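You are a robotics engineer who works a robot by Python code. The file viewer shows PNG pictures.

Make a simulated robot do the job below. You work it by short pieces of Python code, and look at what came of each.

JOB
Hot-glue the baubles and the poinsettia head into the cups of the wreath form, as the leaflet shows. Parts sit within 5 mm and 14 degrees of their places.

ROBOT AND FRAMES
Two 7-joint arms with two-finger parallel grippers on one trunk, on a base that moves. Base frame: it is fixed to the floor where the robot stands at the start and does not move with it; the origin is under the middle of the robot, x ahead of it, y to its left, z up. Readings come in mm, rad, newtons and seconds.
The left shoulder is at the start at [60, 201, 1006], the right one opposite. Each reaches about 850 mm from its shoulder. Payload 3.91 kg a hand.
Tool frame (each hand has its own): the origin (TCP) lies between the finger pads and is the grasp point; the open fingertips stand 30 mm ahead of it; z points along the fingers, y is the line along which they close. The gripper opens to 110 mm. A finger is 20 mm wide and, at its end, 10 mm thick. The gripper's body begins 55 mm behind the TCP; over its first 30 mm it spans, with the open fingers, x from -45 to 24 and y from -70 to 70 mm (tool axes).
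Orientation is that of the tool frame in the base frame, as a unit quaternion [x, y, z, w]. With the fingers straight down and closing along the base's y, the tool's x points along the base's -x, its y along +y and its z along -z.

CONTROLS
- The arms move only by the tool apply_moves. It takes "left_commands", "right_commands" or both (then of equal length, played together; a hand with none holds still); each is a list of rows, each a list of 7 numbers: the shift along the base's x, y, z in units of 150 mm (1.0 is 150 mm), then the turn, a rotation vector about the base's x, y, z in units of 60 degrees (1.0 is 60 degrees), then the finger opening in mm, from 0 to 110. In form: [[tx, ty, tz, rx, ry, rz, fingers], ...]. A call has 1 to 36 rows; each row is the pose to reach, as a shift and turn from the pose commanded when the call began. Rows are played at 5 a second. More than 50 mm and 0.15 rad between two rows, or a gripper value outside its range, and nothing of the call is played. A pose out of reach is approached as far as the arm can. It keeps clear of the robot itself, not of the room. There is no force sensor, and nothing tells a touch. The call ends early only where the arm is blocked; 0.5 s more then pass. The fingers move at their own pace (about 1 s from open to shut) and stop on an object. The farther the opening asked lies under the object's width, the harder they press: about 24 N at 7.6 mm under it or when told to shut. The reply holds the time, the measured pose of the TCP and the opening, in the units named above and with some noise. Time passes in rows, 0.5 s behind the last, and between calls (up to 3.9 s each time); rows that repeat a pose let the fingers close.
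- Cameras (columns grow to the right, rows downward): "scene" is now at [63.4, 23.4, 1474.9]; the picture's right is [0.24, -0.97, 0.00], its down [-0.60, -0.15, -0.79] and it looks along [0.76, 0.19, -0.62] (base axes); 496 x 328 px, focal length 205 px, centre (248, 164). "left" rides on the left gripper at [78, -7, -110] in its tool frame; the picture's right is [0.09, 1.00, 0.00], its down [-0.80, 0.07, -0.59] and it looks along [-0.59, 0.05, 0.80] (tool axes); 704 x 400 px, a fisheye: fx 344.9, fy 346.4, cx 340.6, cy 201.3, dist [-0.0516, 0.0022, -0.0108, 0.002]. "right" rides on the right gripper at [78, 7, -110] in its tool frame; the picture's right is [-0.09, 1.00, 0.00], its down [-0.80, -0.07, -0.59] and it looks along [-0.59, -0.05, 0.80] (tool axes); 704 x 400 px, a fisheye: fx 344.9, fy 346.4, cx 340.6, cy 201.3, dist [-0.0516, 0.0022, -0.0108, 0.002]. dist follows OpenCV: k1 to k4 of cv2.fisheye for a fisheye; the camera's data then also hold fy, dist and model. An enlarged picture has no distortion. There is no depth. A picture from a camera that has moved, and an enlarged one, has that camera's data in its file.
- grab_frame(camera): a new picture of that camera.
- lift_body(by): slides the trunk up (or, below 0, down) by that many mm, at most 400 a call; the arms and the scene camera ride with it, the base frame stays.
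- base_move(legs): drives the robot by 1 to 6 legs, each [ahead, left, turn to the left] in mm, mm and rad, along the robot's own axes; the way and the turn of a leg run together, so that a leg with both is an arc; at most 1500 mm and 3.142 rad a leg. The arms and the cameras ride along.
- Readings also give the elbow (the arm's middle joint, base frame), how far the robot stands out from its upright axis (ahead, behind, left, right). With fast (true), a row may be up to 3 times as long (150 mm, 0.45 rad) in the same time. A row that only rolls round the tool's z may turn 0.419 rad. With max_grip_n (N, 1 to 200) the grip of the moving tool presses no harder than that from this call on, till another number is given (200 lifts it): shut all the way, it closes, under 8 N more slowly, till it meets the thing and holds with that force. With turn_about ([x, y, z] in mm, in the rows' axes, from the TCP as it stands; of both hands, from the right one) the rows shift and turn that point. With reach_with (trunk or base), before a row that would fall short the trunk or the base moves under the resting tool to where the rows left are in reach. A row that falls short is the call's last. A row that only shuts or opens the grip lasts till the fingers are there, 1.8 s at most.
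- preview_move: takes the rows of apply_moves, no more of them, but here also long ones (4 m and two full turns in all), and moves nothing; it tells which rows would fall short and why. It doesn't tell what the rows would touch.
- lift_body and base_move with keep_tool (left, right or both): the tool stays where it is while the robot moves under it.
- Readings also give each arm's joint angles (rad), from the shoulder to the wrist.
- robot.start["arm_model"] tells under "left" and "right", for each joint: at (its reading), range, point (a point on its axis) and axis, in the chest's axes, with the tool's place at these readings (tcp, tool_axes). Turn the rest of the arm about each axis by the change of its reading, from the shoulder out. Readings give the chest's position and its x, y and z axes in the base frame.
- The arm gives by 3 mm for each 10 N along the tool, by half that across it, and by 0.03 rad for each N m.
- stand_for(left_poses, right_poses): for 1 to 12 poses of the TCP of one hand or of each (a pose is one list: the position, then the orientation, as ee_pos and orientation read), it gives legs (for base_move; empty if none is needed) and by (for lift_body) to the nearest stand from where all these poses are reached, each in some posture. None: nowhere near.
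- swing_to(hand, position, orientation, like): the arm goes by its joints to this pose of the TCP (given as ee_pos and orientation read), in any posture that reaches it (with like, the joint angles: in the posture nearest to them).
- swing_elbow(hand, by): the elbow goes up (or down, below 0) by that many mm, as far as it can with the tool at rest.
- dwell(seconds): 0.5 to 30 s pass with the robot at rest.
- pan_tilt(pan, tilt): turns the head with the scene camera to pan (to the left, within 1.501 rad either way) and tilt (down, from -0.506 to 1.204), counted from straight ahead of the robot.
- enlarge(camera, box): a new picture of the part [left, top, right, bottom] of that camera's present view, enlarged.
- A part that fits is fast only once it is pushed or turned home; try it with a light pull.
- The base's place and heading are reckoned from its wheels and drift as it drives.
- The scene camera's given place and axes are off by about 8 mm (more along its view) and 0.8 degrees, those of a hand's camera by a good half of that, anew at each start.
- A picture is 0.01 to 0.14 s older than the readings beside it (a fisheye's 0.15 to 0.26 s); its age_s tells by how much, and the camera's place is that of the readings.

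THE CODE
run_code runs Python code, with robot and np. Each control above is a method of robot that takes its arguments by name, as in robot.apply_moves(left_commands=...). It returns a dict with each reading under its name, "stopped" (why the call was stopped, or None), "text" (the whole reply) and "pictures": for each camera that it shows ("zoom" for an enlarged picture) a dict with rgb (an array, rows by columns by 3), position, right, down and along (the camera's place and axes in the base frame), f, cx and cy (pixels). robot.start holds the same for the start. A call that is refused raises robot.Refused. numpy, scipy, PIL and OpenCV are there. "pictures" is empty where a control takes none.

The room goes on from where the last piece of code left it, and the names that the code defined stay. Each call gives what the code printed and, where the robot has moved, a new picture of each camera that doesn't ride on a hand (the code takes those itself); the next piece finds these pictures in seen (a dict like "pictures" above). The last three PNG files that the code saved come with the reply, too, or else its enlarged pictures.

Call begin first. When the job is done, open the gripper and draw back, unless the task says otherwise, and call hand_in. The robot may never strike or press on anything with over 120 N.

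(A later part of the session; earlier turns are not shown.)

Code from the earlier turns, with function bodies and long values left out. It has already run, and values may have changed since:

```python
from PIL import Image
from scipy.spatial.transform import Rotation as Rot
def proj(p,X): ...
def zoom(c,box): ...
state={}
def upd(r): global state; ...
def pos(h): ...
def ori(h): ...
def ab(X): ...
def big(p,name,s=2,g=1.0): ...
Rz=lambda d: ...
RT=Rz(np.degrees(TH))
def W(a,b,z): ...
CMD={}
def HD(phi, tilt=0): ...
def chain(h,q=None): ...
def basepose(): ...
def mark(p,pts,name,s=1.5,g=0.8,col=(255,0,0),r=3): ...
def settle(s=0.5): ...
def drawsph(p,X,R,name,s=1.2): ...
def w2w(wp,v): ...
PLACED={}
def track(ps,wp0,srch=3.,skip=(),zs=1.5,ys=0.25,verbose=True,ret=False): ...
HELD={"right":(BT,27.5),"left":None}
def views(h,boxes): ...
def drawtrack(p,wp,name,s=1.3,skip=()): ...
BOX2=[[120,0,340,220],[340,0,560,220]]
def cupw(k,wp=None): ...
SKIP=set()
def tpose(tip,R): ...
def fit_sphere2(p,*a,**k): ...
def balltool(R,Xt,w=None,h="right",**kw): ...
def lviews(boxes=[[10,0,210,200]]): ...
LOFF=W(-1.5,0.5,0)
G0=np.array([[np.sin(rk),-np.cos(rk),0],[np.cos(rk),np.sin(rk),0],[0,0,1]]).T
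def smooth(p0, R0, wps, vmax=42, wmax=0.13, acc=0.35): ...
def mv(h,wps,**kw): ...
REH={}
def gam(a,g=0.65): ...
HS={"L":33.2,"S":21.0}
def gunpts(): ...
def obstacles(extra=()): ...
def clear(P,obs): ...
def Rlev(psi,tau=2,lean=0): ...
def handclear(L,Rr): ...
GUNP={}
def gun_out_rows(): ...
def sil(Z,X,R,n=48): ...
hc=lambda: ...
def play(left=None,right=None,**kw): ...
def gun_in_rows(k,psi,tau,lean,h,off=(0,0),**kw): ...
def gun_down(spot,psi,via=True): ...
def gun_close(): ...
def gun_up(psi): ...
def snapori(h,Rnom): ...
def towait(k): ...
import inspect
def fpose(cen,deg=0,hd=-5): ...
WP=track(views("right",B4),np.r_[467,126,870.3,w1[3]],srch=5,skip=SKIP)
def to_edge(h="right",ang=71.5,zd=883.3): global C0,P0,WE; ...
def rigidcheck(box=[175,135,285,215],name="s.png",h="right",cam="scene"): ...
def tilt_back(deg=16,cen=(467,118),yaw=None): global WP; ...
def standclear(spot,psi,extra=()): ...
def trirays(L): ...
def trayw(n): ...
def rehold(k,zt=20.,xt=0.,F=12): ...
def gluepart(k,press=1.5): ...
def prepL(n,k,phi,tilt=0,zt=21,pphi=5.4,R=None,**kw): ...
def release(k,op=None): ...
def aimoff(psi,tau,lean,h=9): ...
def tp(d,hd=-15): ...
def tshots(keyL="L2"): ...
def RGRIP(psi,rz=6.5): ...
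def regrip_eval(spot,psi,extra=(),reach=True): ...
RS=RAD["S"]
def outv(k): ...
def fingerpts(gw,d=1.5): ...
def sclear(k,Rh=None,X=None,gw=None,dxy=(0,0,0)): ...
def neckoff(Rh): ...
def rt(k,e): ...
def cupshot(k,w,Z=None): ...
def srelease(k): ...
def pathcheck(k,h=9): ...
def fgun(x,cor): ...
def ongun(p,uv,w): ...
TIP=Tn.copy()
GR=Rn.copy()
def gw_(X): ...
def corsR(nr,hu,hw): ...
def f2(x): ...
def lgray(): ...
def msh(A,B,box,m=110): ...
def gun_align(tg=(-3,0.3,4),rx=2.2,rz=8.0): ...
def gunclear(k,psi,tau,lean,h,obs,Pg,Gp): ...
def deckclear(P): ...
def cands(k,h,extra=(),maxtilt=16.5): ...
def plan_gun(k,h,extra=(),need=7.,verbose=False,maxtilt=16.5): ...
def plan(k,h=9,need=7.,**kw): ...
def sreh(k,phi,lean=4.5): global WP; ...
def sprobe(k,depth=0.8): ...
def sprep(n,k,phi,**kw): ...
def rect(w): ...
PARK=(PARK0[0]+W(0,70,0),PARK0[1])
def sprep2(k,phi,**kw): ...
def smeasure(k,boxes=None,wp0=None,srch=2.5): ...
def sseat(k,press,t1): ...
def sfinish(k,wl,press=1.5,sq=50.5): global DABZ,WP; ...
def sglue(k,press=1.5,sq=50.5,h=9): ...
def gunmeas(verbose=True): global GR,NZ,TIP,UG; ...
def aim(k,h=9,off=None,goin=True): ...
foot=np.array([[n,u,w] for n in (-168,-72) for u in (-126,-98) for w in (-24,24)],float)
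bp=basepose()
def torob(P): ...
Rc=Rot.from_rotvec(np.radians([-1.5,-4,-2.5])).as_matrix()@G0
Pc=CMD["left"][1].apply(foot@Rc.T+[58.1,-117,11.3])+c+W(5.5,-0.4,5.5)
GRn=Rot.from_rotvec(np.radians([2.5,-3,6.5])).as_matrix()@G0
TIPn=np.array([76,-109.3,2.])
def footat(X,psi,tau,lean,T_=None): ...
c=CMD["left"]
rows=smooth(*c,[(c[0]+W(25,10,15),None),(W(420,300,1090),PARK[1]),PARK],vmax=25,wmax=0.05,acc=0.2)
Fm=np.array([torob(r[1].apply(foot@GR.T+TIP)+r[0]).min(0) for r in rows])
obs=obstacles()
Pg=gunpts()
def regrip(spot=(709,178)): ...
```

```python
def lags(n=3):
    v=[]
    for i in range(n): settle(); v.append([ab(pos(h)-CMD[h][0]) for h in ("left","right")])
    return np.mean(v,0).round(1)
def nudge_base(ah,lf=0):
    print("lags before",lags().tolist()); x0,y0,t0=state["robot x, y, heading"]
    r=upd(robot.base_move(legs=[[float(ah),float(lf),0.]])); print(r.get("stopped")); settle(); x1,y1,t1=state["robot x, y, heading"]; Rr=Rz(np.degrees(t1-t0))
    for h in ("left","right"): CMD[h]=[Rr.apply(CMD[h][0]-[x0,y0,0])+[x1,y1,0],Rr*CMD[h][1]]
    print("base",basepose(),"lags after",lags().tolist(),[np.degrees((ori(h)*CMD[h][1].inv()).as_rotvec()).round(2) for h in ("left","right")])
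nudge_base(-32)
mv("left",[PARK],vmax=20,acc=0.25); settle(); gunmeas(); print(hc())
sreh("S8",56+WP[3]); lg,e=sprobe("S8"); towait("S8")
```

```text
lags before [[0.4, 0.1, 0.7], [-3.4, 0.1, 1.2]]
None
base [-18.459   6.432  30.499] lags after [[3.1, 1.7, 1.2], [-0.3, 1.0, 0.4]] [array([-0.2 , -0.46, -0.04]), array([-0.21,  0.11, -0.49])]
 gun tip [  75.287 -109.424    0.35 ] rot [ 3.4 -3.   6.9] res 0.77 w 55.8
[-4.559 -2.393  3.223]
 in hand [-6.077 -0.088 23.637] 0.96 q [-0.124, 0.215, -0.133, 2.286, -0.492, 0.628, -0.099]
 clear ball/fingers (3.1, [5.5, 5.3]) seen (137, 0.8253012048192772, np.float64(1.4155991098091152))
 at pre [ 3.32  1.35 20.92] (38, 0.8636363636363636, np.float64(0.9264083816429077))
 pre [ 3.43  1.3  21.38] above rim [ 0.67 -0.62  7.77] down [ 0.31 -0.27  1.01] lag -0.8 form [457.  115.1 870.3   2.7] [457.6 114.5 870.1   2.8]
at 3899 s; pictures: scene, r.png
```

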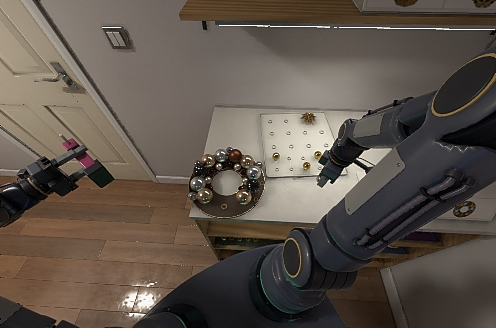

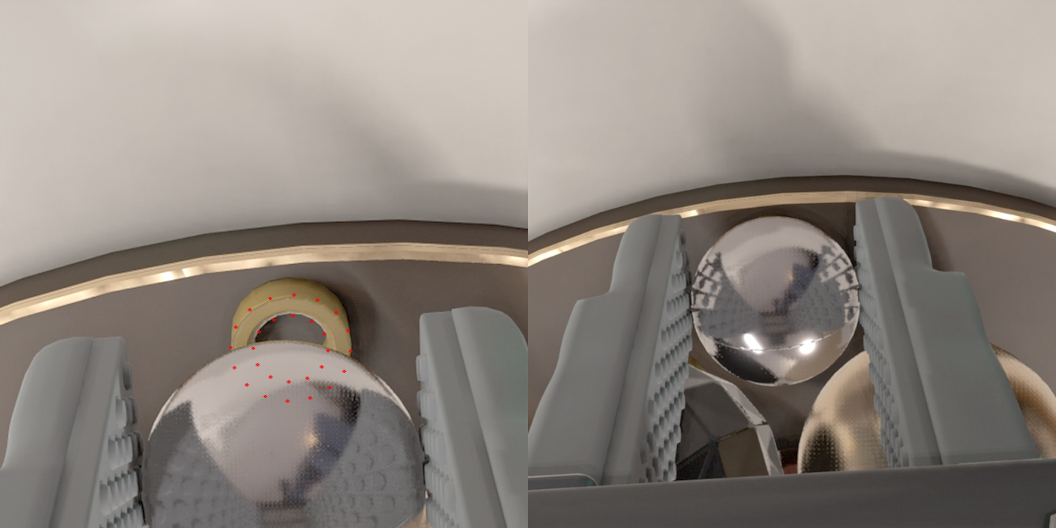

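```python
dW=W(2.8,1.4,0)
for h in ("left","right"): CMD[h][0]=CMD[h][0]+dW
REH["S8"]["hov"]+=dW; WP=WP+[2.8,1.4,0,0]; bp=basepose(); print(WP,lags(2).tolist())
def gunclear(k,psi,tau,lean,h,obs,Pg,Gp):
    o=aimoff(psi,tau,lean,h); tg=cupw(k)+W(o[0],o[1],h); P_,R_=tpose(tg,Rlev(psi,tau,lean)); P=R_.apply(Pg)+P_; a=np.radians(psi)
    F=torob(R_.apply(foot@GR.T+TIP)+P_); cf=F[:,0].min()-202
    return min(clear(P,obs),clear(P+W(1.5*np.cos(a),1.5*np.sin(a),0),obs)+0.5,deckclear(P)-8,cf)
cs=sorted(cands("S8",9,(),17.5),key=lambda c:-min(c[3],9)+c[5]*0.1)
for c in cs[:8]:
    o=aimoff(*c[:3],9); P_,R_=tpose(cupw("S8")+W(o[0],o[1],9),Rlev(*c[:3])); F=torob(R_.apply(foot@GR.T+TIP)+P_); print(c,F[F[:,0].argmin()].round())
print(plan("S8",need=9.,maxtilt=17.5))
```

```text
[459.803 116.388 870.3     2.689] [[0.3, -0.0, 0.6], [-1.8, -1.1, -0.1]]
(-80, 3, 16, 7.8, 6, np.float64(16.278820596099706)) [ 211. -199. 1044.]
(-60, 6, 16, 7.8, 9, np.float64(17.08800749063506)) [ 214. -255. 1042.]
(-50, 9, 14, 7.5, 12, np.float64(16.64331697709324)) [ 214. -239. 1045.]
(-40, 12, 10, 7.1, 16, np.float64(15.620499351813308)) [ 211. -272. 1035.]
(-70, 6, 16, 7.2, 9, np.float64(17.08800749063506)) [ 209. -231. 1042.]
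(-50, 12, 12, 7.0, 15, np.float64(16.97056274847714)) [ 209. -248. 1040.]
(-70, 3, 16, 6.8, 6, np.float64(16.278820596099706)) [ 211. -222. 1044.]
(-80, 0, 16, 6.2, 3, np.float64(16.0)) [ 215. -191. 1045.]
LAG right [-4.355  0.662  1.1  ]
 nozzle off vertical 9 skipped 0  gun plan (-60, 6, 16, 7.8)
LAG right [-3.857 -0.663  1.6  ]
 path in [ 8.2 22.  15.4] out [10.6 29.  22.4]
8.2
at 3902 s; pictures: scene
```

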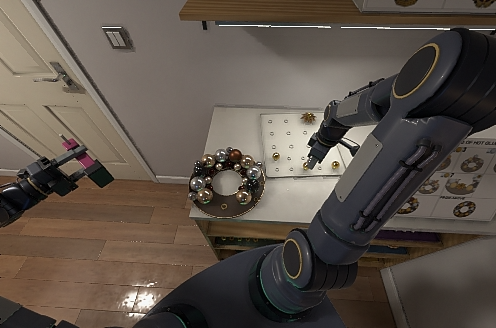

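```python
exec(inspect.getsource(aim).replace("n<18","n<10")) if False else None
def aim(k,h=9,off=None,goin=True):
    psi,tau,lean,cl=GUNP[k]; off=aimoff(psi,tau,lean,h) if off is None else off; T0=TIP.copy()
    if goin:
        rows=gun_in_rows(k,psi,tau,lean,h+28,off,wmax=0.07,acc=0.25); c=handclear(rows,[tuple(CMD["right"])]); assert c>25,c
        play(left=rows); settle()
    off=W(off[0],off[1],0); w0=np.r_[WP[:3]+ab(LOFF)-[0,0,0.8],WP[3]-0.25]
    for it in range(7):
        gunmeas(it==0); ps=lviews([[10,0,190,180]]); wl,obs,fr,n,rms=track(ps,w0,srch=4,zs=1.2,ret=True,verbose=False,skip=SKIP)
        e=CMD["left"][0]+ps[0]["Rm"].apply(TIP)-cupw(k,wl)-off; print(" tip-aim",ab(e).round(1),"wl",wl.round(1),n,round(fr,2),round(rms,2),"lag",ab(pos("left")-CMD["left"][0]).round(1),TIP.round(1))
        if np.linalg.norm(TIP-T0)>5: mv("left",[(CMD["left"][0]+[0,0,30],None)],vmax=10); raise RuntimeError("gun moved in hand")
        if n<10 or fr<0.4 or np.hypot(*e[:2])>12 or abs(wl[2]-869.5)>3.2: drawtrack(ps[0],wl,"err.png"); raise RuntimeError("aim lost")
        if np.hypot(*e[:2])<0.9 and abs(e[2]-h)<2: break
        c=CMD["left"][0]; hz=h+9 if (it==0 and cl<8) else h; w0=wl
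        mv("left",[(c-np.r_[e[:2],0],None),(c-e+[0,0,hz],None)],vmax=10,acc=0.25); settle()
    return ps[0],wl
p,wl=aim("S8"); drawtrack(p,wl,"t0.png",1); print(hc(),balltool(RS,HELD["right"][0])[:2])
```

```text
gun tip [  76.306 -108.871    1.72 ] rot [ 3.  -3.3  7.4] res 0.78 w 55.8
 tip-aim [ 1.7 -0.5 38.2] wl [459.  115.8 869.1   2.4] 23 0.92 0.55 lag [-2.2  0.5 -0.2] [  76.3 -108.9    1.7]
 tip-aim [ 0.1 -0.4 18.3] wl [458.8 115.9 868.7   2.4] 28 0.93 0.65 lag [-0.3 -0.2  0.8] [  76.3 -108.9    1.8]
 tip-aim [ 0.3 -1.2  8. ] wl [458.3 117.5 869.8   2.6] 27 0.84 1.49 lag [-1.   0.2  0.4] [  76.3 -108.9    1.7]
 tip-aim [-0.4  0.4  8.7] wl [458.8 117.2 870.2   2.6] 29 0.91 0.9 lag [-0.8  0.1  0.6] [  76.3 -108.9    1.7]
[-4.343 -2.431  3.364] (array([-5.926, -0.132, 23.221]), 0.9833333333333333)
at 3912 s; pictures: scene, t0.png
```

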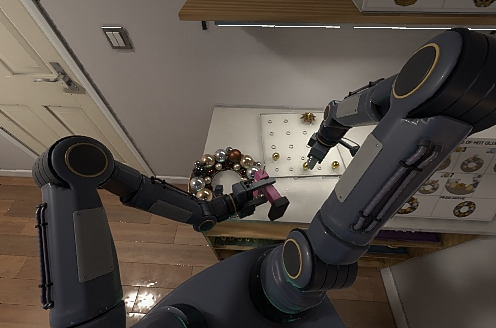

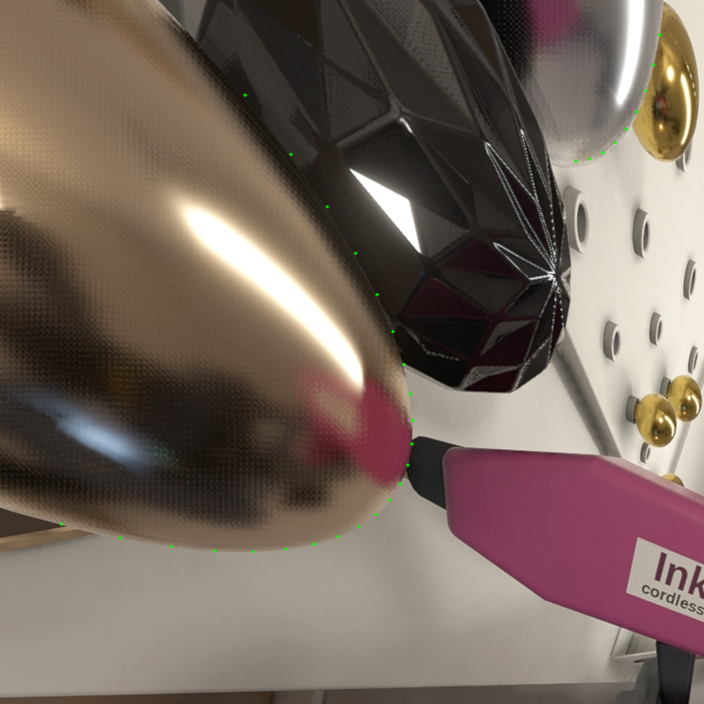

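```python
Fm=np.array([torob(r[1].apply(foot@GR.T+TIP)+r[0]).min(0) for r in gun_out_rows()]); print(Fm[:,0].round()); assert Fm[:,0].min()>205
sfinish("S8",wl)
```

```text
[212. 212. 217. 239. 260. 281. 301. 321. 342. 362. 383. 404. 425. 446. 468. 482. 489.]
 rows 17 11 hand clearance 84
 squeeze w 55.8 53.9
LAG right [-4.534 -2.364 -0.275]
  pre [ 3.41 -0.57 20.27] 39
LAG right [-4.153 -1.4    0.992]
  rim [ 0.64 -0.75  9.63] 36
LAG right [-5.461 -0.472  1.992]
  try (0, 0) lag 1.9 [ 0.25 -0.84  1.09] 35 at 7.5 s
LAG right [-3.699 -1.589  0.   ]
 placed S8 free [ 2.04 -0.82  2.14] at seat z [ 1.1  -0.78 -0.  ] 0.89
 gun tip [  76.201 -109.167    3.016] rot [ 2.4 -3.2  7. ] res 0.83 w 56.0
[-3.696 -2.137  3.542]
at 3925 s; pictures: scene, dab.png, r.png
```

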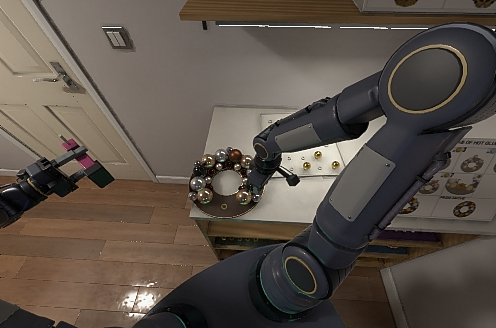

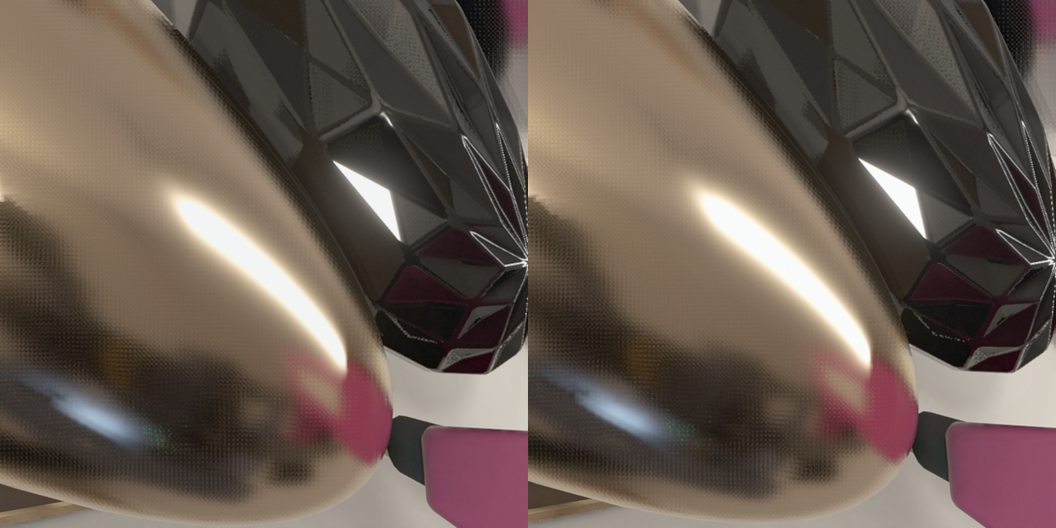

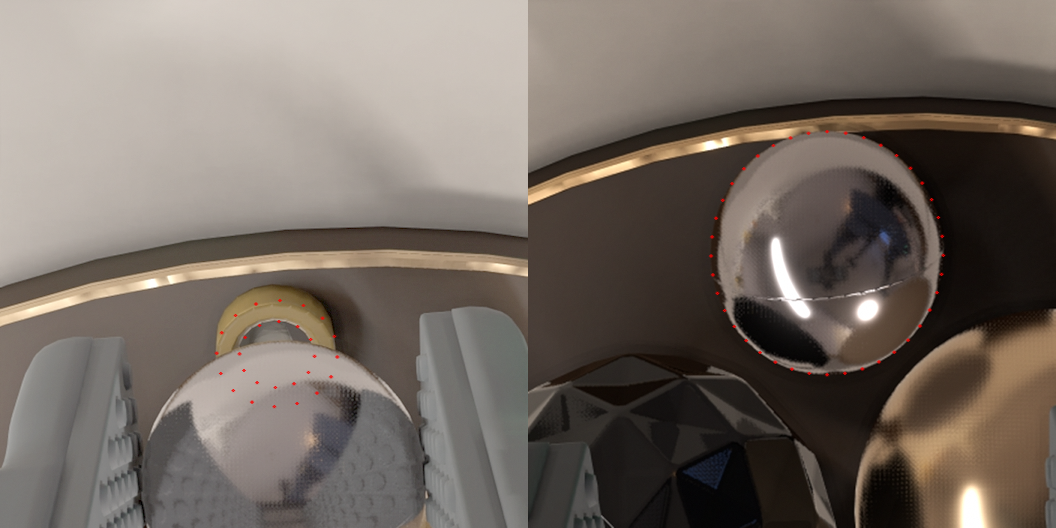

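```python
print(state["right_joint angles"]); settle(20); gunmeas(); 
print(handclear([tuple(CMD["left"])],[(W(425,305,884),HD(20))]))
to_edge(zd=884.3)
C1=W(466,116,865+28)
def tp(d,hd=-12): return fpose(C1+[0,0,152*np.sin(np.radians(abs(d)))-min(abs(d),10)],d,hd)
mv("right",[fpose(C1)],vmax=12,acc=0.2); settle()
def tshots(keyL="L2"):
    _,items=rigidcheck(); X=[x for k,x,R in items if k==keyL][0]; Zl=views("left",[[int(v) for v in (lambda u,v:(u-45,v-50,u+45,v+40))(*proj(views("left",[None])[0],X))]])[0]
    return mark(Zl,[x for k,X,R in items if k in ("L1","L2","L3","S1","S2","S0","S3") for x in sil(Zl,X,R,30)],None,1,0.7,r=1), gam(views("right",[[0,0,400,400]])[0]["rgb"])
A=tshots(); play(right=[tp(d) for d in np.linspace(0,16,28)]); settle(1.5); B=tshots()
Image.fromarray(np.hstack([A[0],B[0]])).save("l.png"); Image.fromarray(np.hstack([A[1],B[1]])).save("r.png"); big(zoom("scene",[170,125,285,210]),"s.png",2,0.7)
```

```text
[-0.173, 0.194, -0.201, 2.313, -0.48, 0.616, -0.127]
 gun tip [  76.196 -109.165    2.976] rot [ 2.4 -3.3  7. ] res 0.81 w 56.0
89.74615102241074
LAG right [-4.431 -0.571 -1.4  ]
track [460.342 116.214 871.599   2.672] n 362/427 rms 1.48
LAG right [-3.991 -0.182 -0.8  ]
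track [460.137 116.029 871.071   2.619] n 276/314 rms 1.34
[-1.514  1.143 -0.2  ]
form grip 91.2
LAG right [-4.645  1.157  0.3  ]
track [465.456 206.032 871.599   2.28 ] n 108/121 rms 1.56
LAG right [-4.409  1.609  0.4  ]
LAG right [-4.084  0.794  0.   ]
LAG right [-3.51   0.073 -2.2  ]
deep 91.0
track [465.064 205.083 871.566   2.245] n 105/114 rms 1.60
track [464.683 204.627 876.154   1.938] n 101/113 rms 1.52
track [464.432 204.822 899.587   1.909] n 102/114 rms 1.46
at 3981 s; pictures: scene, l.png, r.png, s.png
```

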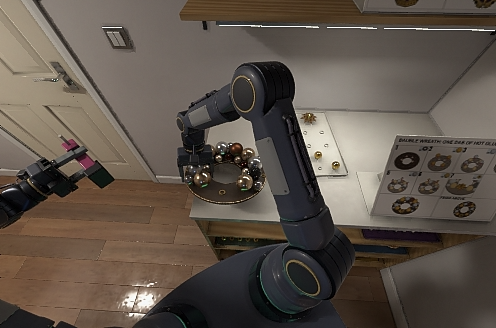

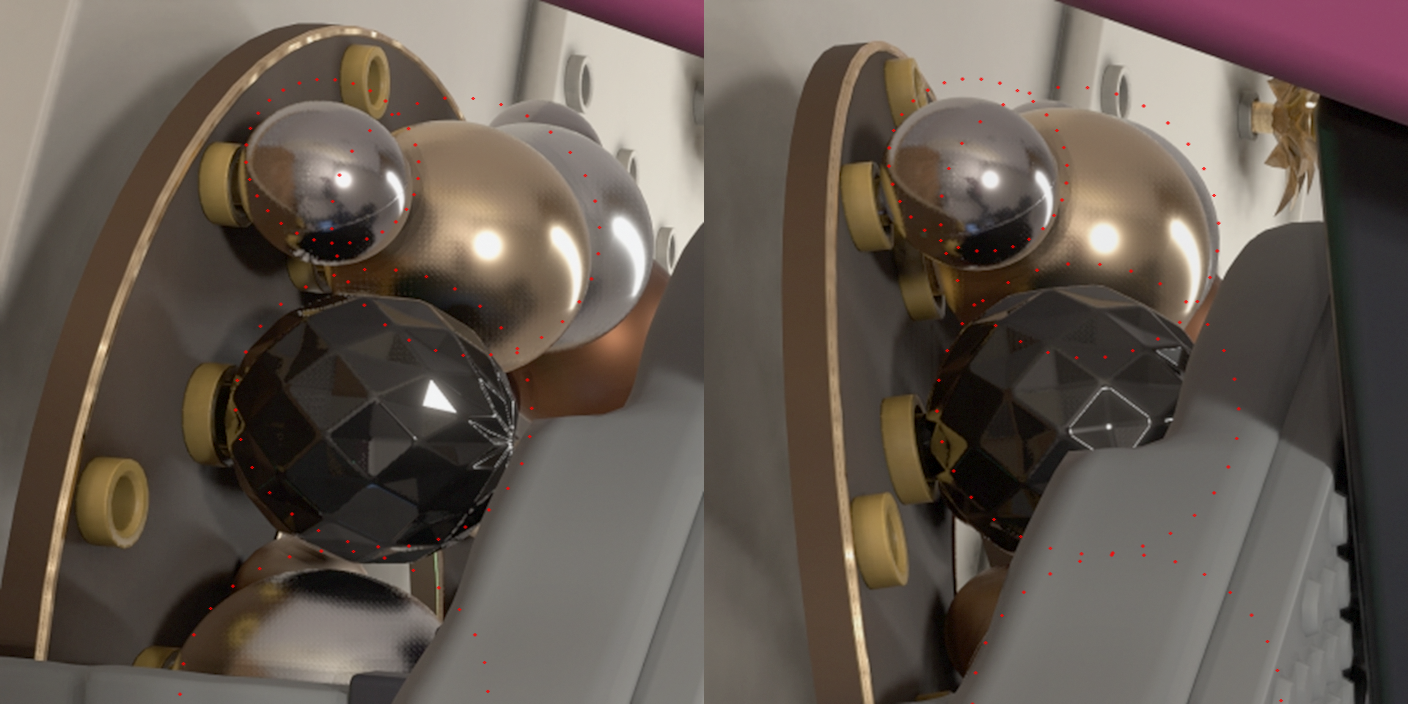

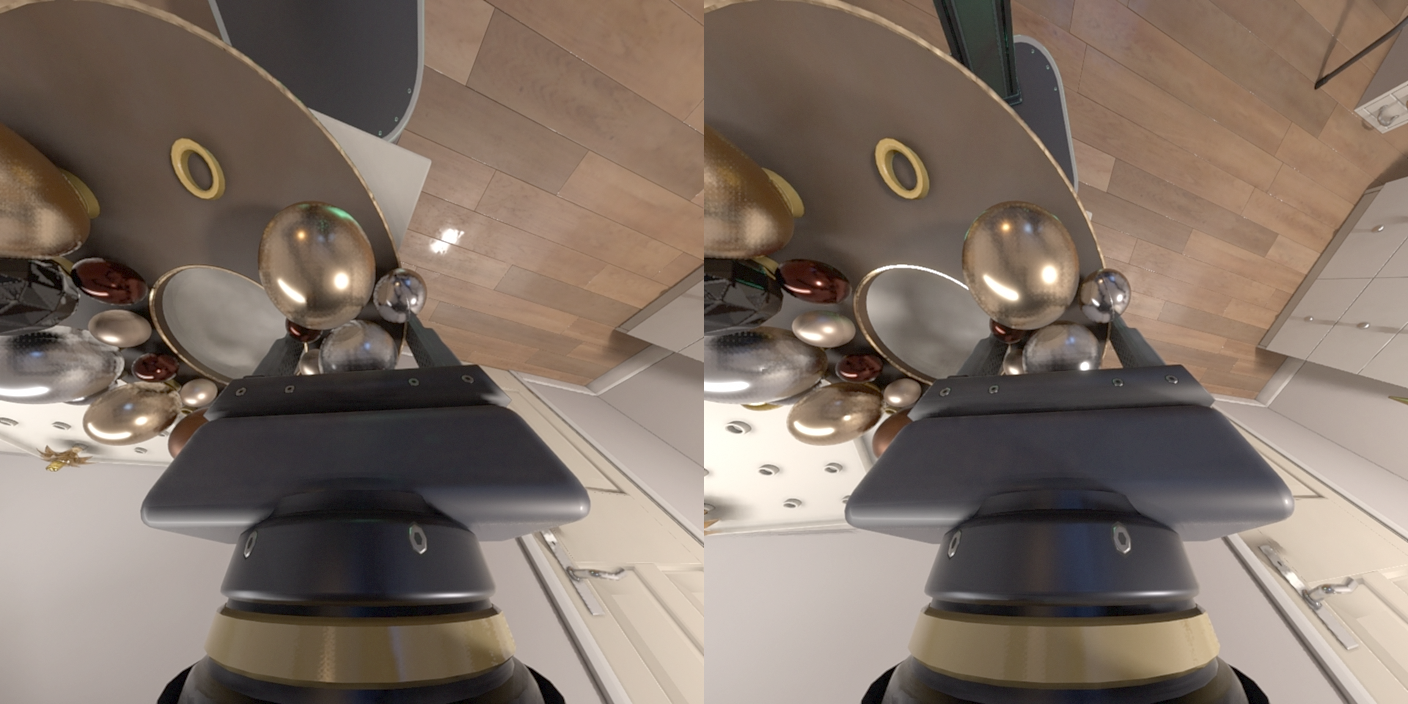

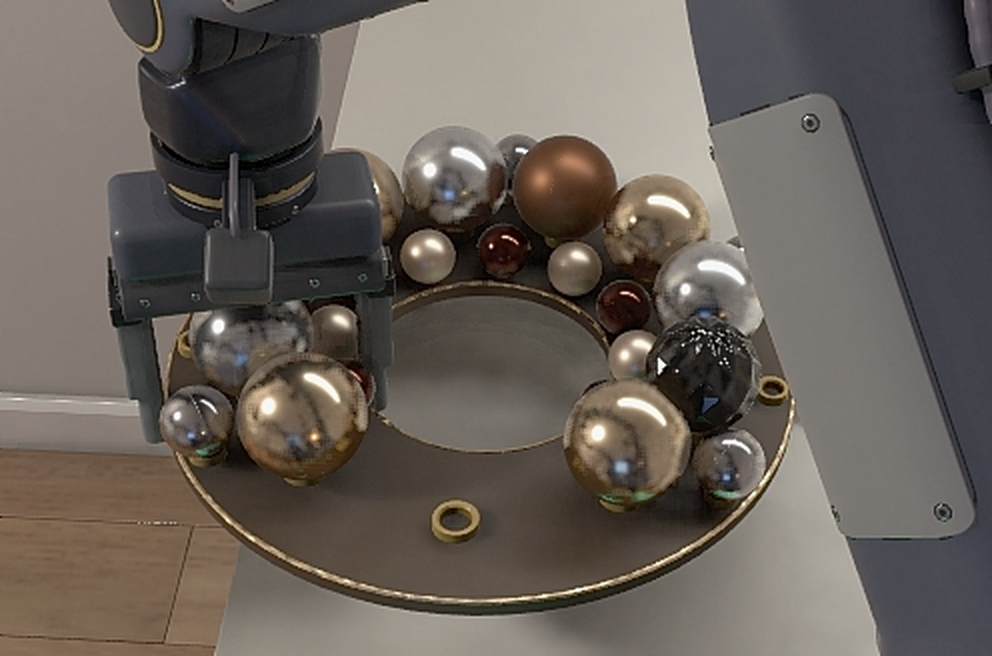

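```python
tilt_back(16,cen=(460,117),yaw=2)
def ssurvey(keys):
    for k in keys:
        th=np.degrees(np.arctan2(*ab(outv(k))[[1,0]])); phi=th if abs(th)<=95 else (th-180 if th>0 else th+180); Rh=HD(phi); c=cupw(k)+outv(k)*(25 if abs(th)<=95 else -25)
        mv("right",[(np.r_[c[:2],1015],Rh)]); settle(); w=track(views("right",BOX2),WP,srch=3,skip=SKIP,verbose=False); H=HS["S"]
        Xg=w2w(w,PLACED[k][0]); u,v=proj(views("right",[None])[0],Xg); hw=48; l,t=int(np.clip(u-hw,0,704-2*hw)),int(np.clip(v-hw,0,400-2*hw)); Z=views("right",[[l,t,l+2*hw,t+2*hw]])[0]
        X,_,q=fit_sphere2(Z,Xg,RS,srch=3.5); oo=Z["position"]; Xz=oo+(X-oo)*(Xg[2]-oo[2])/(X[2]-oo[2]); print(k,"free",rt(k,X-cupw(k,w)),"seat z",rt(k,Xz-cupw(k,w)),"was",rt(k,Xg-cupw(k,w)),round(q,2))
    Image.fromarray(drawsph(Z,X,RS,None,0.4)).save("r.png")
ssurvey(["S0","S2","S4","S6","S8"])
```

```text
LAG right [-4.15   0.588 -0.4  ]
LAG right [-4.958  0.986  1.2  ]
LAG right [-4.524  0.25   0.9  ]
track [464.583 204.974 870.966   2.096] n 108/121 rms 1.49
LAG right [-4.117  0.631 -0.2  ]
LAG right [-4.465 -0.117 -0.1  ]
LAG right [-3.677  1.175  1.2  ]
track [460.299 117.368 870.527   1.633] n 442/521 rms 1.69
LAG right [-4.603 -0.527  1.1  ]
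S0 free [2.67 0.37 1.35] seat z [ 2.4   0.39 -0.  ] was [ 2.15  0.36 -0.  ] 0.92
S2 free [ 2.12 -0.14  1.48] seat z [ 2.45 -0.17 -0.  ] was [ 2.41 -0.15 -0.  ] 0.96
S4 free [ 1.75 -0.29  1.22] seat z [ 2.01 -0.31 -0.  ] was [ 2.03 -0.29 -0.  ] 0.96
LAG right [-4.649  1.106  0.5  ]
S6 free [2.38 0.11 0.62] seat z [ 2.51  0.09 -0.  ] was [ 2.49  0.04 -0.  ] 0.94
S8 free [ 1.83 -0.72  2.25] seat z [ 1.37 -0.67 -0.  ] was [ 1.1  -0.77 -0.  ] 0.95
at 4026 s; pictures: scene, r.png
```

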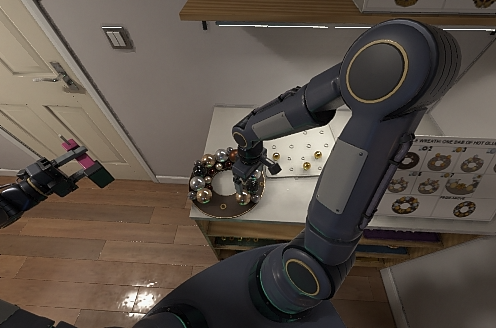

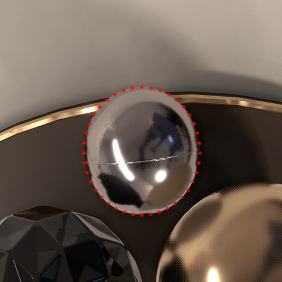

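```python
src_=inspect.getsource(play).replace("np.linalg.norm(e)>4:","np.linalg.norm(e)>6.5:"); exec(src_)
sprep("sg1","S1",93)
```

```text
hover [589.922 -79.458 885.174] [589.297 -79.475 886.8  ] 0.99
 at [589.548 -79.083 886.268] [-0.033  0.213  0.009] 0.96
 held [ 5.73  -0.139 20.975] 0.99 30.6 30.6
 in hand [ 5.677 -0.136 21.007] 0.97 q [-0.401, 0.955, 0.045, 1.279, -0.438, 1.162, -0.445]
 clear ball/fingers (3.2, [5.5, 5.3]) seen (280, 0.8860759493670886, np.float64(1.4848912470195232))
 at pre [ 3.8  -0.15 20.51] (193, 0.9368932038834952, np.float64(1.3897564876298087))
 pre [ 3.88 -0.11 20.75] above rim [0.21 0.01 7.78] down [0.49 0.1  1.08] lag 0.7 form [460.7 116.3 870.6   1.6] [460.7 116.7 870.3   1.6]
 nozzle off vertical 1 skipped 0  gun plan (-40, -3, 16, 6.8)
 path in [ 6.1 99.  99. ] out [ 8.3 99.  99. ]
 hold (array([ 5.731, -0.155, 20.984]), 0.95)
at 4052 s; pictures: scene, p.png, r.png
```

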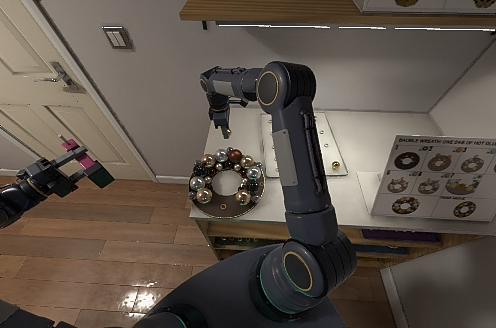

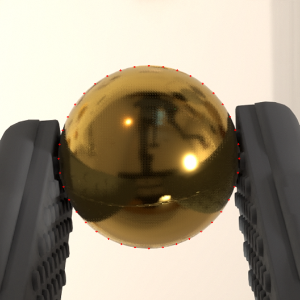

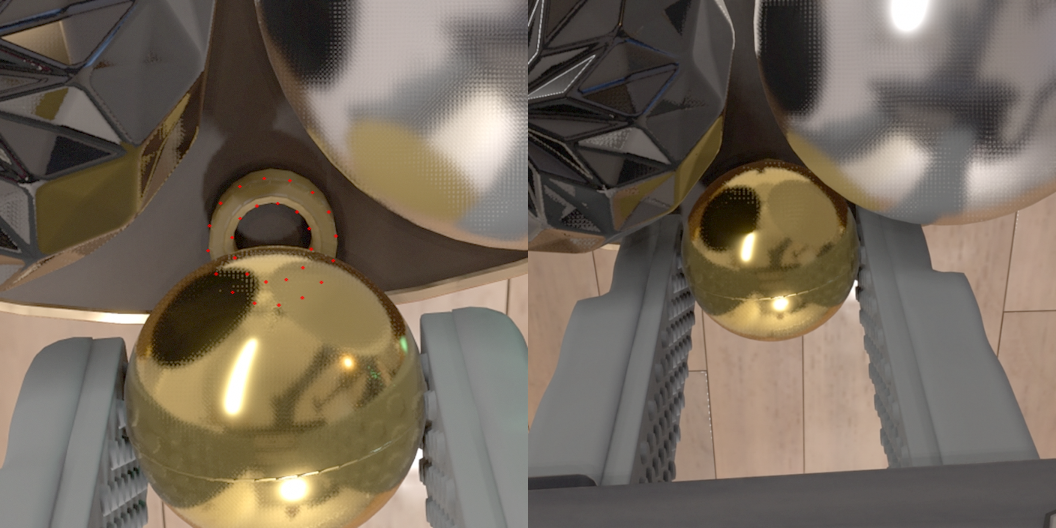

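```python
sglue("S1")
```

```text
gun tip [  76.682 -108.949    3.371] rot [ 2.2 -3.1  7.2] res 0.82 w 56.0
 tip-aim [ 2.4 -2.5 38.2] wl [456.3 118.7 868.9   1.3] 188 0.7 1.57 lag [-0.3 -1.4  0.9] [  76.7 -108.9    3.4]
 tip-aim [-0.4  1.1 17.8] wl [457.2 117.6 869.2   1.4] 145 0.7 1.76 lag [-1.2  0.4  0.4] [  76.7 -109.     3.3]
 tip-aim [-0.4  0.6  8.6] wl [457.2 117.5 869.6   1.3] 118 0.72 1.59 lag [-1.2  0.3 -0.7] [  76.8 -108.9    3.1]
 hc [-3.7 -2.1  3.5] [-3.6 -2.3  3.7] 56.0
 rows 11 11 hand clearance 67
 squeeze w 56.0 53.7
  pre [ 2.63  1.16 22.12] 196
  rim [ 0.09 -1.01  6.9 ] 185
  try (0, 0) lag 3.8 [-0.21  0.29  0.87] 178 at 6.2 s
  lag again [np.float64(3.7572396270720674), np.float64(3.7572396270720674), np.float64(3.7572396270720674)]
 placed S1 free [1.37 0.27 1.42] at seat z [ 1.68  0.24 -0.  ] 0.95
 gun tip [  76.801 -108.986    2.95 ] rot [ 2.5 -3.   7. ] res 0.80 w 56.1
[-3.236 -2.064  3.997]
at 4073 s; pictures: scene, dab.png, r.png
```

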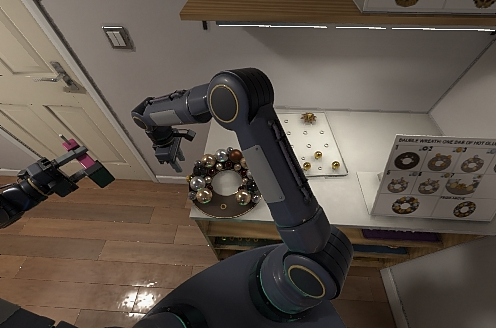

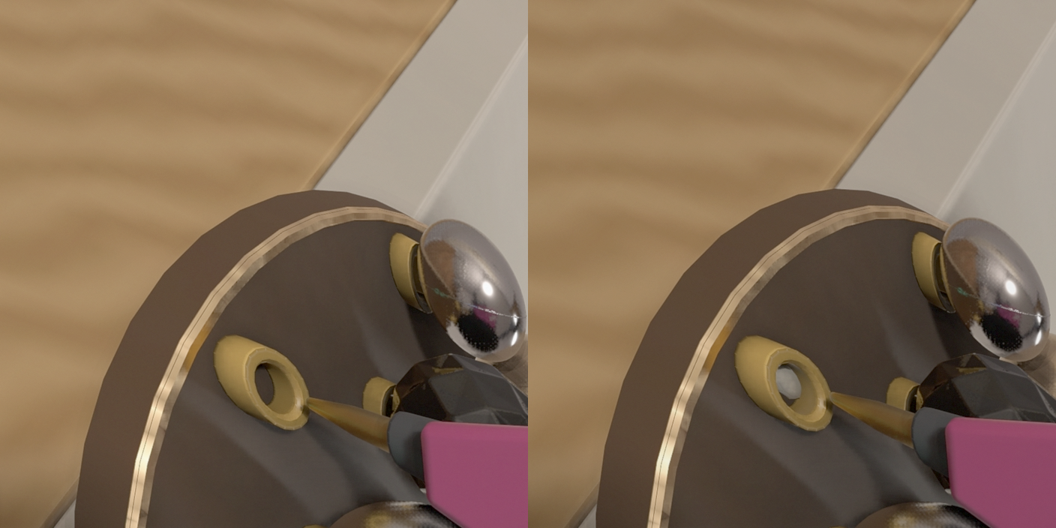

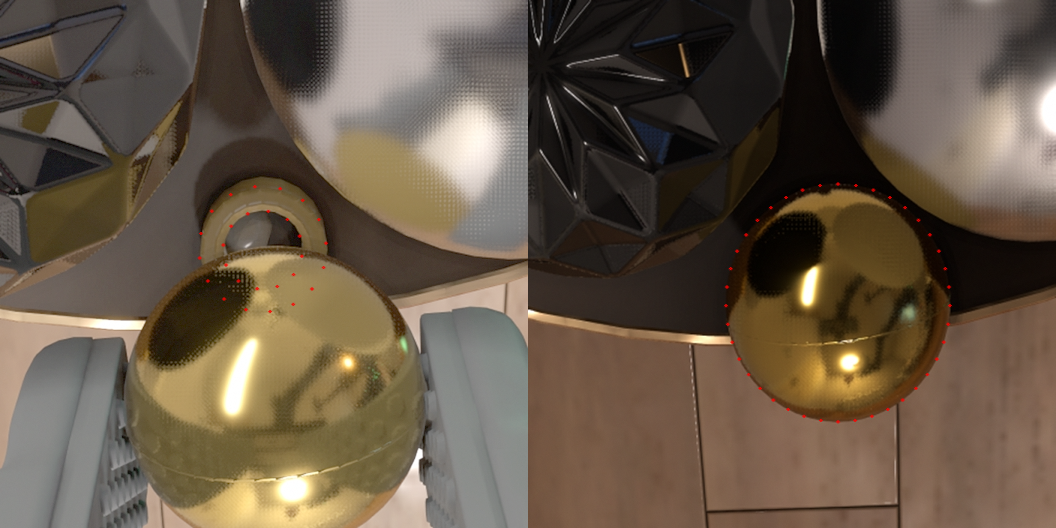

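```python
sprep("sg2","S3",31)
```

```text
hover [ 610.508 -258.868  884.95 ] [ 609.796 -258.886  886.8  ] 1.0
 at [ 609.627 -258.059  885.744] [0.526 0.733 0.038] 0.96
 at [ 609.184 -258.624  886.69 ] [ 0.033 -0.524  0.024] 0.94
 held [ 5.101 -0.155 20.763] 0.97 31.0 31.0
 in hand [ 5.04  -0.138 20.837] 0.97 q [-0.223, 1.023, -0.19, 0.967, -0.182, 1.281, 0.164]
 clear ball/fingers (2.3, [3.3, 3.0]) seen (297, 0.878698224852071, np.float64(1.532330748515215))
 at pre [ 2.66 -0.06 20.77] (218, 0.9045643153526971, np.float64(1.3592757377499791))
 pre [ 2.71 -0.01 20.94] above rim [ 0.98 -0.63  7.26] down [ 0.08 -0.21  0.82] lag 0.4 form [459.8 117.4 870.6   1.6] [459.3 118.  870.6   1.5]
Traceback (most recent call last):
  File "code288", line 40, in sprep
    sreh(k,phi+WP[3]); lg,e=sprobe(k); c=plan(k,**kw); settle(); print(" hold",balltool(RS,HELD["right"][0])[:2]); return lg,e,c
                                         ~~~~^^^^^^^^
  File "code288", line 13, in plan
    GUNP[k]=(-40,0,0,0); towait(k); GUNP[k]=plan_gun(k,h,need=need,**kw); print(" gun plan",GUNP[k]); towait(k); return pathcheck(k,h)
                         ~~~~~~^^^
  File "code198", line 4, in towait
    mv("right",[(np.r_[c[:2],1010],None),(np.r_[r["hov"][:2],1010]+W(215*np.cos(a),215*np.sin(a),0),None)])
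    ~~^^^^^^^^^^^^^^^^^^^^^^^^^^^^^^^^^^^^^^^^^^^^^^^^^^^^^^^^^^^^^^^^^^^^^^^^^^^^^^^^^^^^^^^^^^^^^^^^^^^^^
  File "code78", line 36, in mv
    def mv(h,wps,**kw): play(**{h:smooth(*CMD[h],wps,**kw)})
                        ~~~~^^^^^^^^^^^^^^^^^^^^^^^^^^^^^^^^
RuntimeError: stopped: None right hand out of reach, approached as far as the arm can: row 8 (row 8: joint 4 at its end (1 is at the shoulder); short by 10.0 mm and 0.0 rad)
at 4103 s; pictures: scene, p.png, r.png
```

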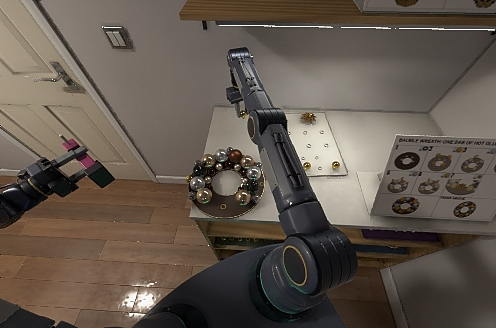

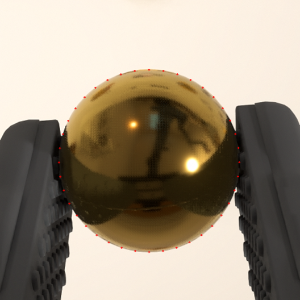

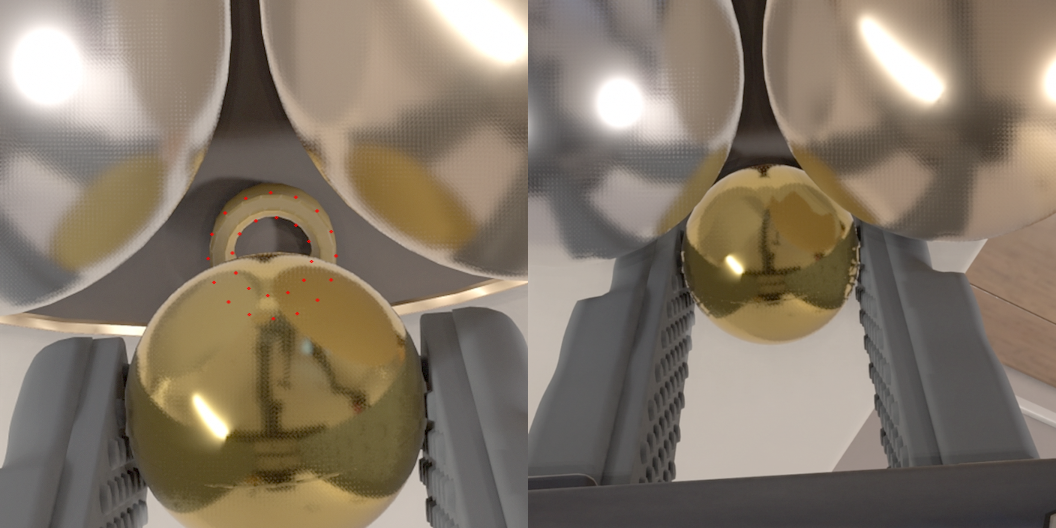

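```python
print(np.degrees((REH["S3"]["R"]*CMD["right"][1].inv()).magnitude())); snapori("right",REH["S3"]["R"]); print(lags(2).tolist(),state["chest position"])
def towait(k):
    r=REH[k]; c=CMD["right"][0]; sh=W(*chain("right")[0])
    for hd in np.arange(GUNP[k][0],-110,-5):
        a=np.radians(hd); X=np.r_[r["hov"][:2],1010]+W(215*np.cos(a),215*np.sin(a),0)
        if np.linalg.norm(X-r["R"].apply([0,0,205])-sh)<615: break
    mv("right",[(np.r_[c[:2],1010],None),(X,None)])
mv("right",[(W(650,0,1010),None)]); print(lags(2).tolist())
sprep2("S3",31)
```

```text
0.649796973656843
[[0.2, -0.8, -0.7], [0.1, 0.1, 0.1]] [-19.6, -1.7, 1137.9]
[[0.1, -0.7, -0.4], [-2.2, 0.7, 1.6]]
 in hand [ 5.003 -0.149 20.839] 0.97 q [-0.222, 1.028, -0.188, 0.963, -0.183, 1.283, 0.166]
 clear ball/fingers (2.3, [3.2, 3.0]) seen (306, 0.9026548672566371, np.float64(1.5246218657527812))
 at pre [ 2.55  0.15 22.11] (228, 0.9306122448979591, np.float64(1.4496095012170902))
 pre [ 2.55  0.21 22.13] above rim [ 0.31 -0.37  6.06] down [0.52 0.07 0.52] lag 1.5 form [458.2 118.3 869.    1.5] [458.1 118.4 869.2   1.6]
 nozzle off vertical 5 skipped 0  gun plan (-10, 3, 16, 7.1)
 path in [ 5.6 99.  99. ] out [ 8. 99. 99.]
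 hold (array([ 5.086, -0.107, 20.732]), 0.9833333333333333)
at 4123 s; pictures: scene, r.png
```

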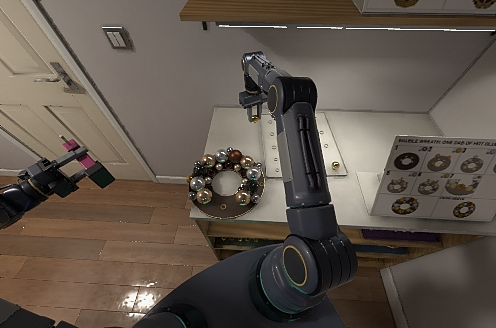

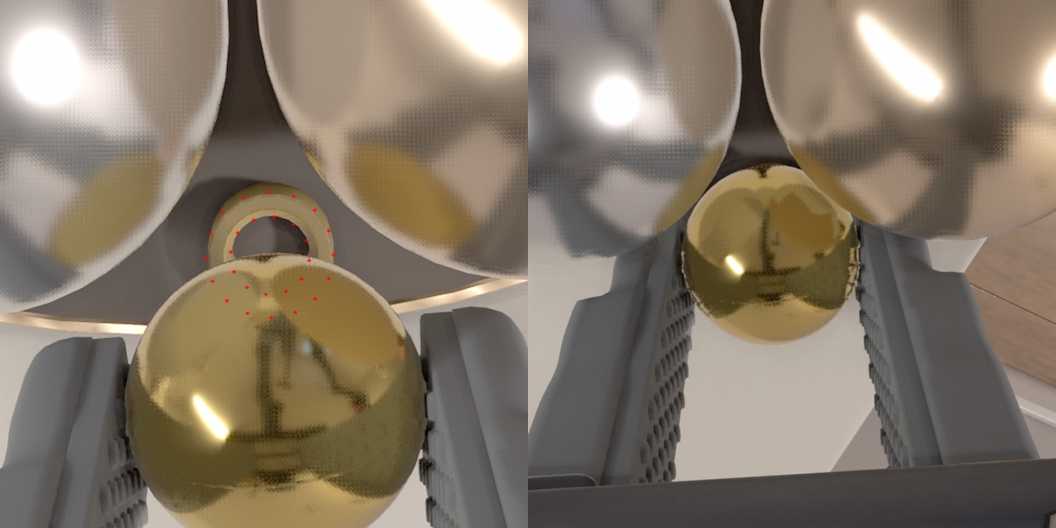

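```python
dW=W(1.4,-0.6,1.5); CMD["right"][0]=CMD["right"][0]+dW; REH["S3"]["hov"][:2]+=dW[:2]; REH["S3"]["z"]+=1.5; WP=WP+[1.4,-0.6,0,0]
print(ab(CMD["right"][0])); sglue("S3")
```

```text
[ 710.801   23.222 1011.5  ]
 gun tip [  78.923 -107.752    1.568] rot [ 2.3 -0.9  8.1] res 0.77 w 56.1
 tip-aim [ 0.3  3.2 39.1] wl [457.2 117.6 868.8   1.4] 74 0.93 1.16 lag [-0.4  0.9  0.8] [  78.9 -107.8    1.6]
 tip-aim [-0.2 -1.1 18.3] wl [457.6 118.7 868.5   1.4] 56 0.95 1.27 lag [-0.7 -0.7  2.7] [  78.8 -107.7    1.9]
 tip-aim [0.1 1.  8.4] wl [457.5 117.7 869.    1.3] 44 1.0 1.13 lag [-1.1  0.3  0.6] [  78.9 -107.7    1.7]
 tip-aim [ 0.3 -0.2  9. ] wl [457.1 118.2 869.1   1.3] 41 0.95 0.91 lag [-0.9  0.2  1. ] [  78.9 -107.8    1.7]
 hc [-3.2 -2.1  4. ] [-3.2 -2.4  4.7] 56.1
 rows 14 11 hand clearance 65
 squeeze w 56.1 53.1
  pre [ 2.57  0.12 19.86] 215
  rim [ 0.52 -0.3   7.59] 201
  try (0, 0) lag 0.7 [0.08 0.08 0.38] 201 at 7.0 s
 placed S3 free [1.53 0.23 1.04] at seat z [ 1.77  0.21 -0.  ] 0.93
 gun tip [  77.646 -109.051    1.127] rot [1.6 1.2 6.8] res 0.80 w 55.9
[-1.81  -1.796  5.855]
at 4145 s; pictures: scene, dab.png, r.png
```

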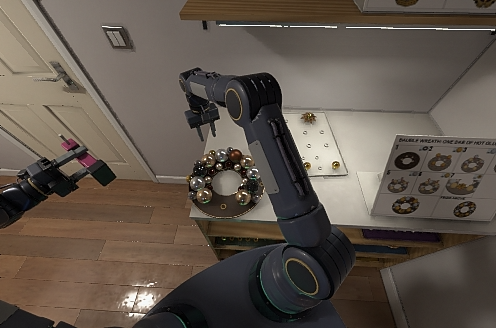

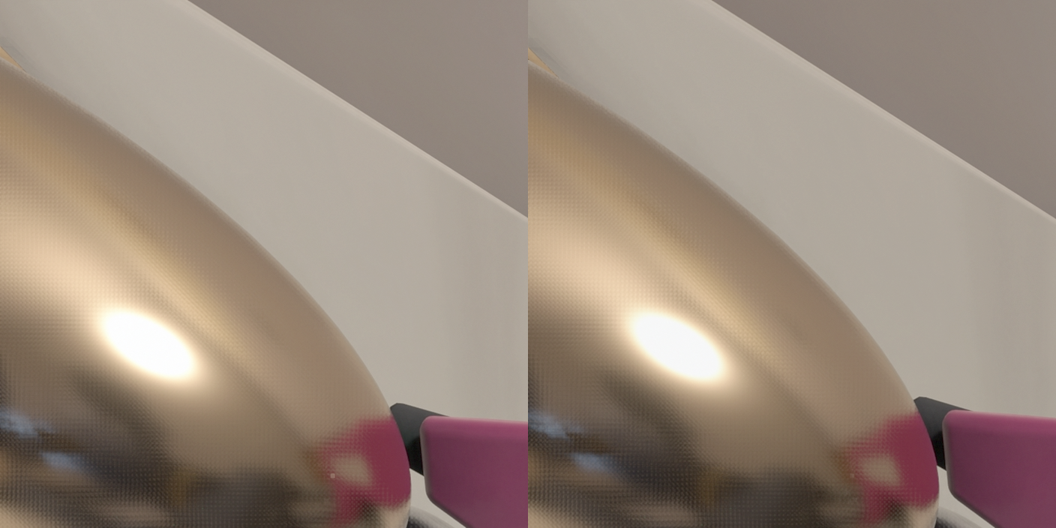

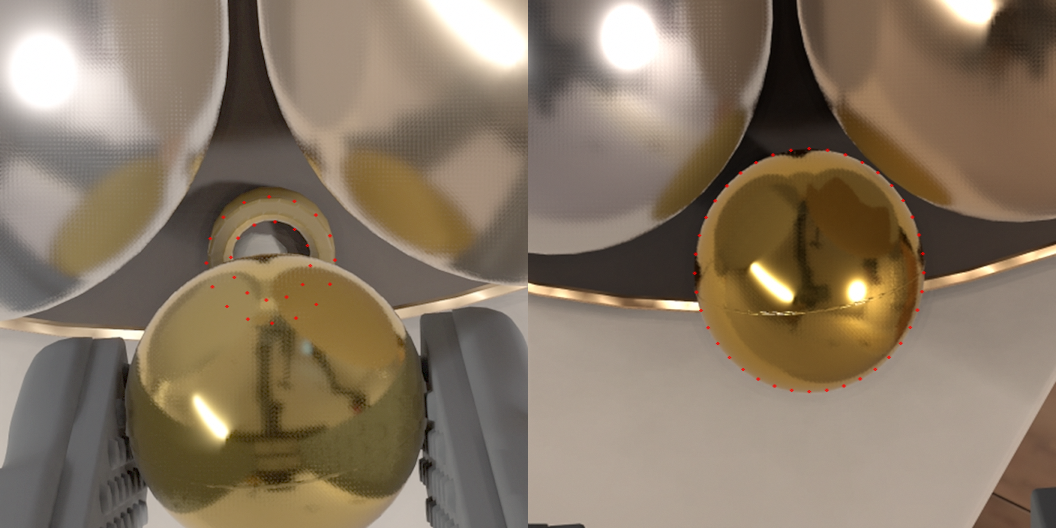

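```python
sprep("sg3","S5",-31)
```

```text
hover [ 547.227 -204.442  886.415] [ 547.077 -204.447  886.8  ] 0.99
 at [ 547.766 -204.459  885.445] [ 0.077 -0.081 -0.015] 0.97
 held [ 5.394 -0.166 20.888] 0.98 30.8 30.8
 in hand [ 5.319 -0.117 20.914] 0.96 q [-0.148, 0.74, -0.431, 1.395, 0.002, 1.038, 0.881]
 clear ball/fingers (2.7, [5.0, 4.8]) seen (322, 0.8944444444444445, np.float64(1.6193279477769429))
 at pre [ 3.5  -0.87 21.47] (234, 0.9, np.float64(1.6557544358567775))
 pre [ 3.54 -0.86 21.57] above rim [ 0.83 -0.38  7.44] down [0.55 0.03 1.26] lag 0.1 form [459.7 118.9 870.8   1.7] [459.5 119.  870.3   1.7]
 nozzle off vertical 14 skipped 0  gun plan (-10, 9, 8, 7.9)
 path in [ 7.5 99.  99. ] out [ 9.8 99.  99. ]
 hold (array([ 5.317, -0.107, 20.948]), 0.975)
at 4171 s; pictures: scene, p.png, r.png
```

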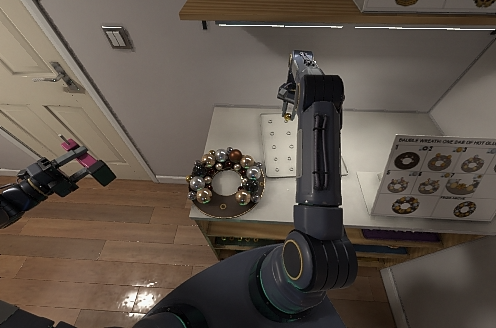

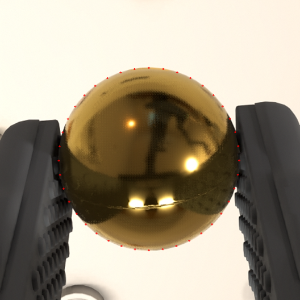

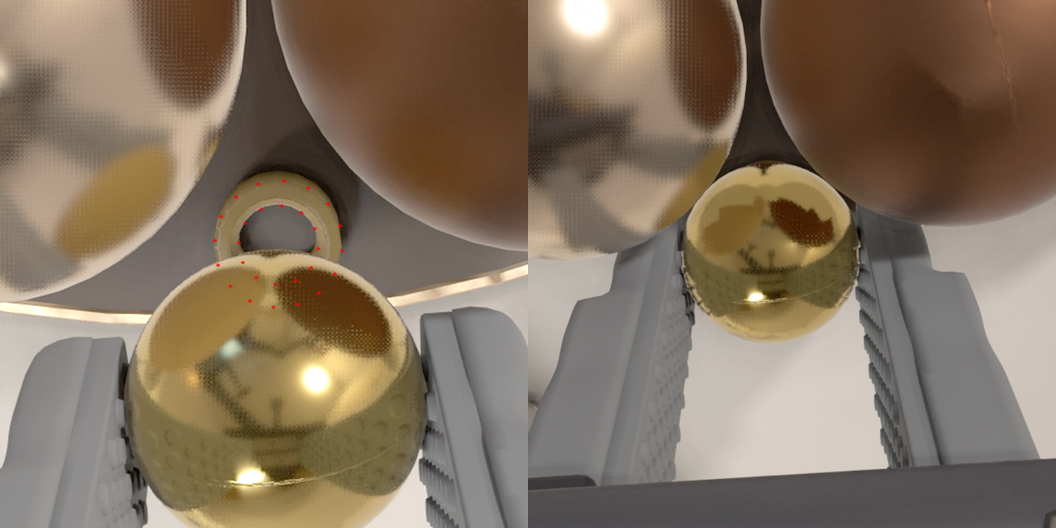

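```python
sglue("S5")
```

```text
gun tip [  79.913 -107.908    0.271] rot [1.4 2.7 7.9] res 0.76 w 55.2
 tip-aim [ 1.3  3.6 39.7] wl [457.8 118.7 868.3   1.3] 54 0.93 1.22 lag [-1.6 -0.1  1.2] [  79.9 -107.9    0.3]
 tip-aim [ 0.3 -0.5 17.5] wl [457.8 119.3 868.9   1.3] 51 0.94 1.05 lag [-0.4  0.7 -0.3] [  79.9 -107.9    0.4]
 tip-aim [-0.4  0.9  9.7] wl [457.9 118.6 868.3   1.3] 50 0.98 1.21 lag [-0.8  1.   1.8] [  79.9 -107.9    0.3]
 tip-aim [-0.4 -0.2  8.4] wl [458.4 118.7 868.9   1.3] 49 1.0 1.19 lag [-0.8  0.6 -0.3] [  79.9 -107.9    0.2]
 hc [-1.8 -1.8  5.9] [-1.5 -2.2  6.6] 55.8
 rows 17 12 hand clearance 34
 squeeze w 55.8 53.3
  pre [ 2.76  0.54 22.13] 234
  rim [-0.55 -0.19  6.51] 222
  try (0, 0) lag 3.5 [ 0.17 -0.19  0.52] 216 at 7.3 s
  lag again [np.float64(3.500501443933331), np.float64(3.500501443933331), np.float64(3.500501443933331)]
 placed S5 free [ 1.59 -0.05  0.87] at seat z [ 1.79 -0.07 -0.  ] 0.97
 gun tip [  79.739 -108.161   -0.847] rot [1.8 4.  7.3] res 0.72 w 55.9
[-0.394 -1.66   7.848]
at 4196 s; pictures: scene, dab.png, r.png
```

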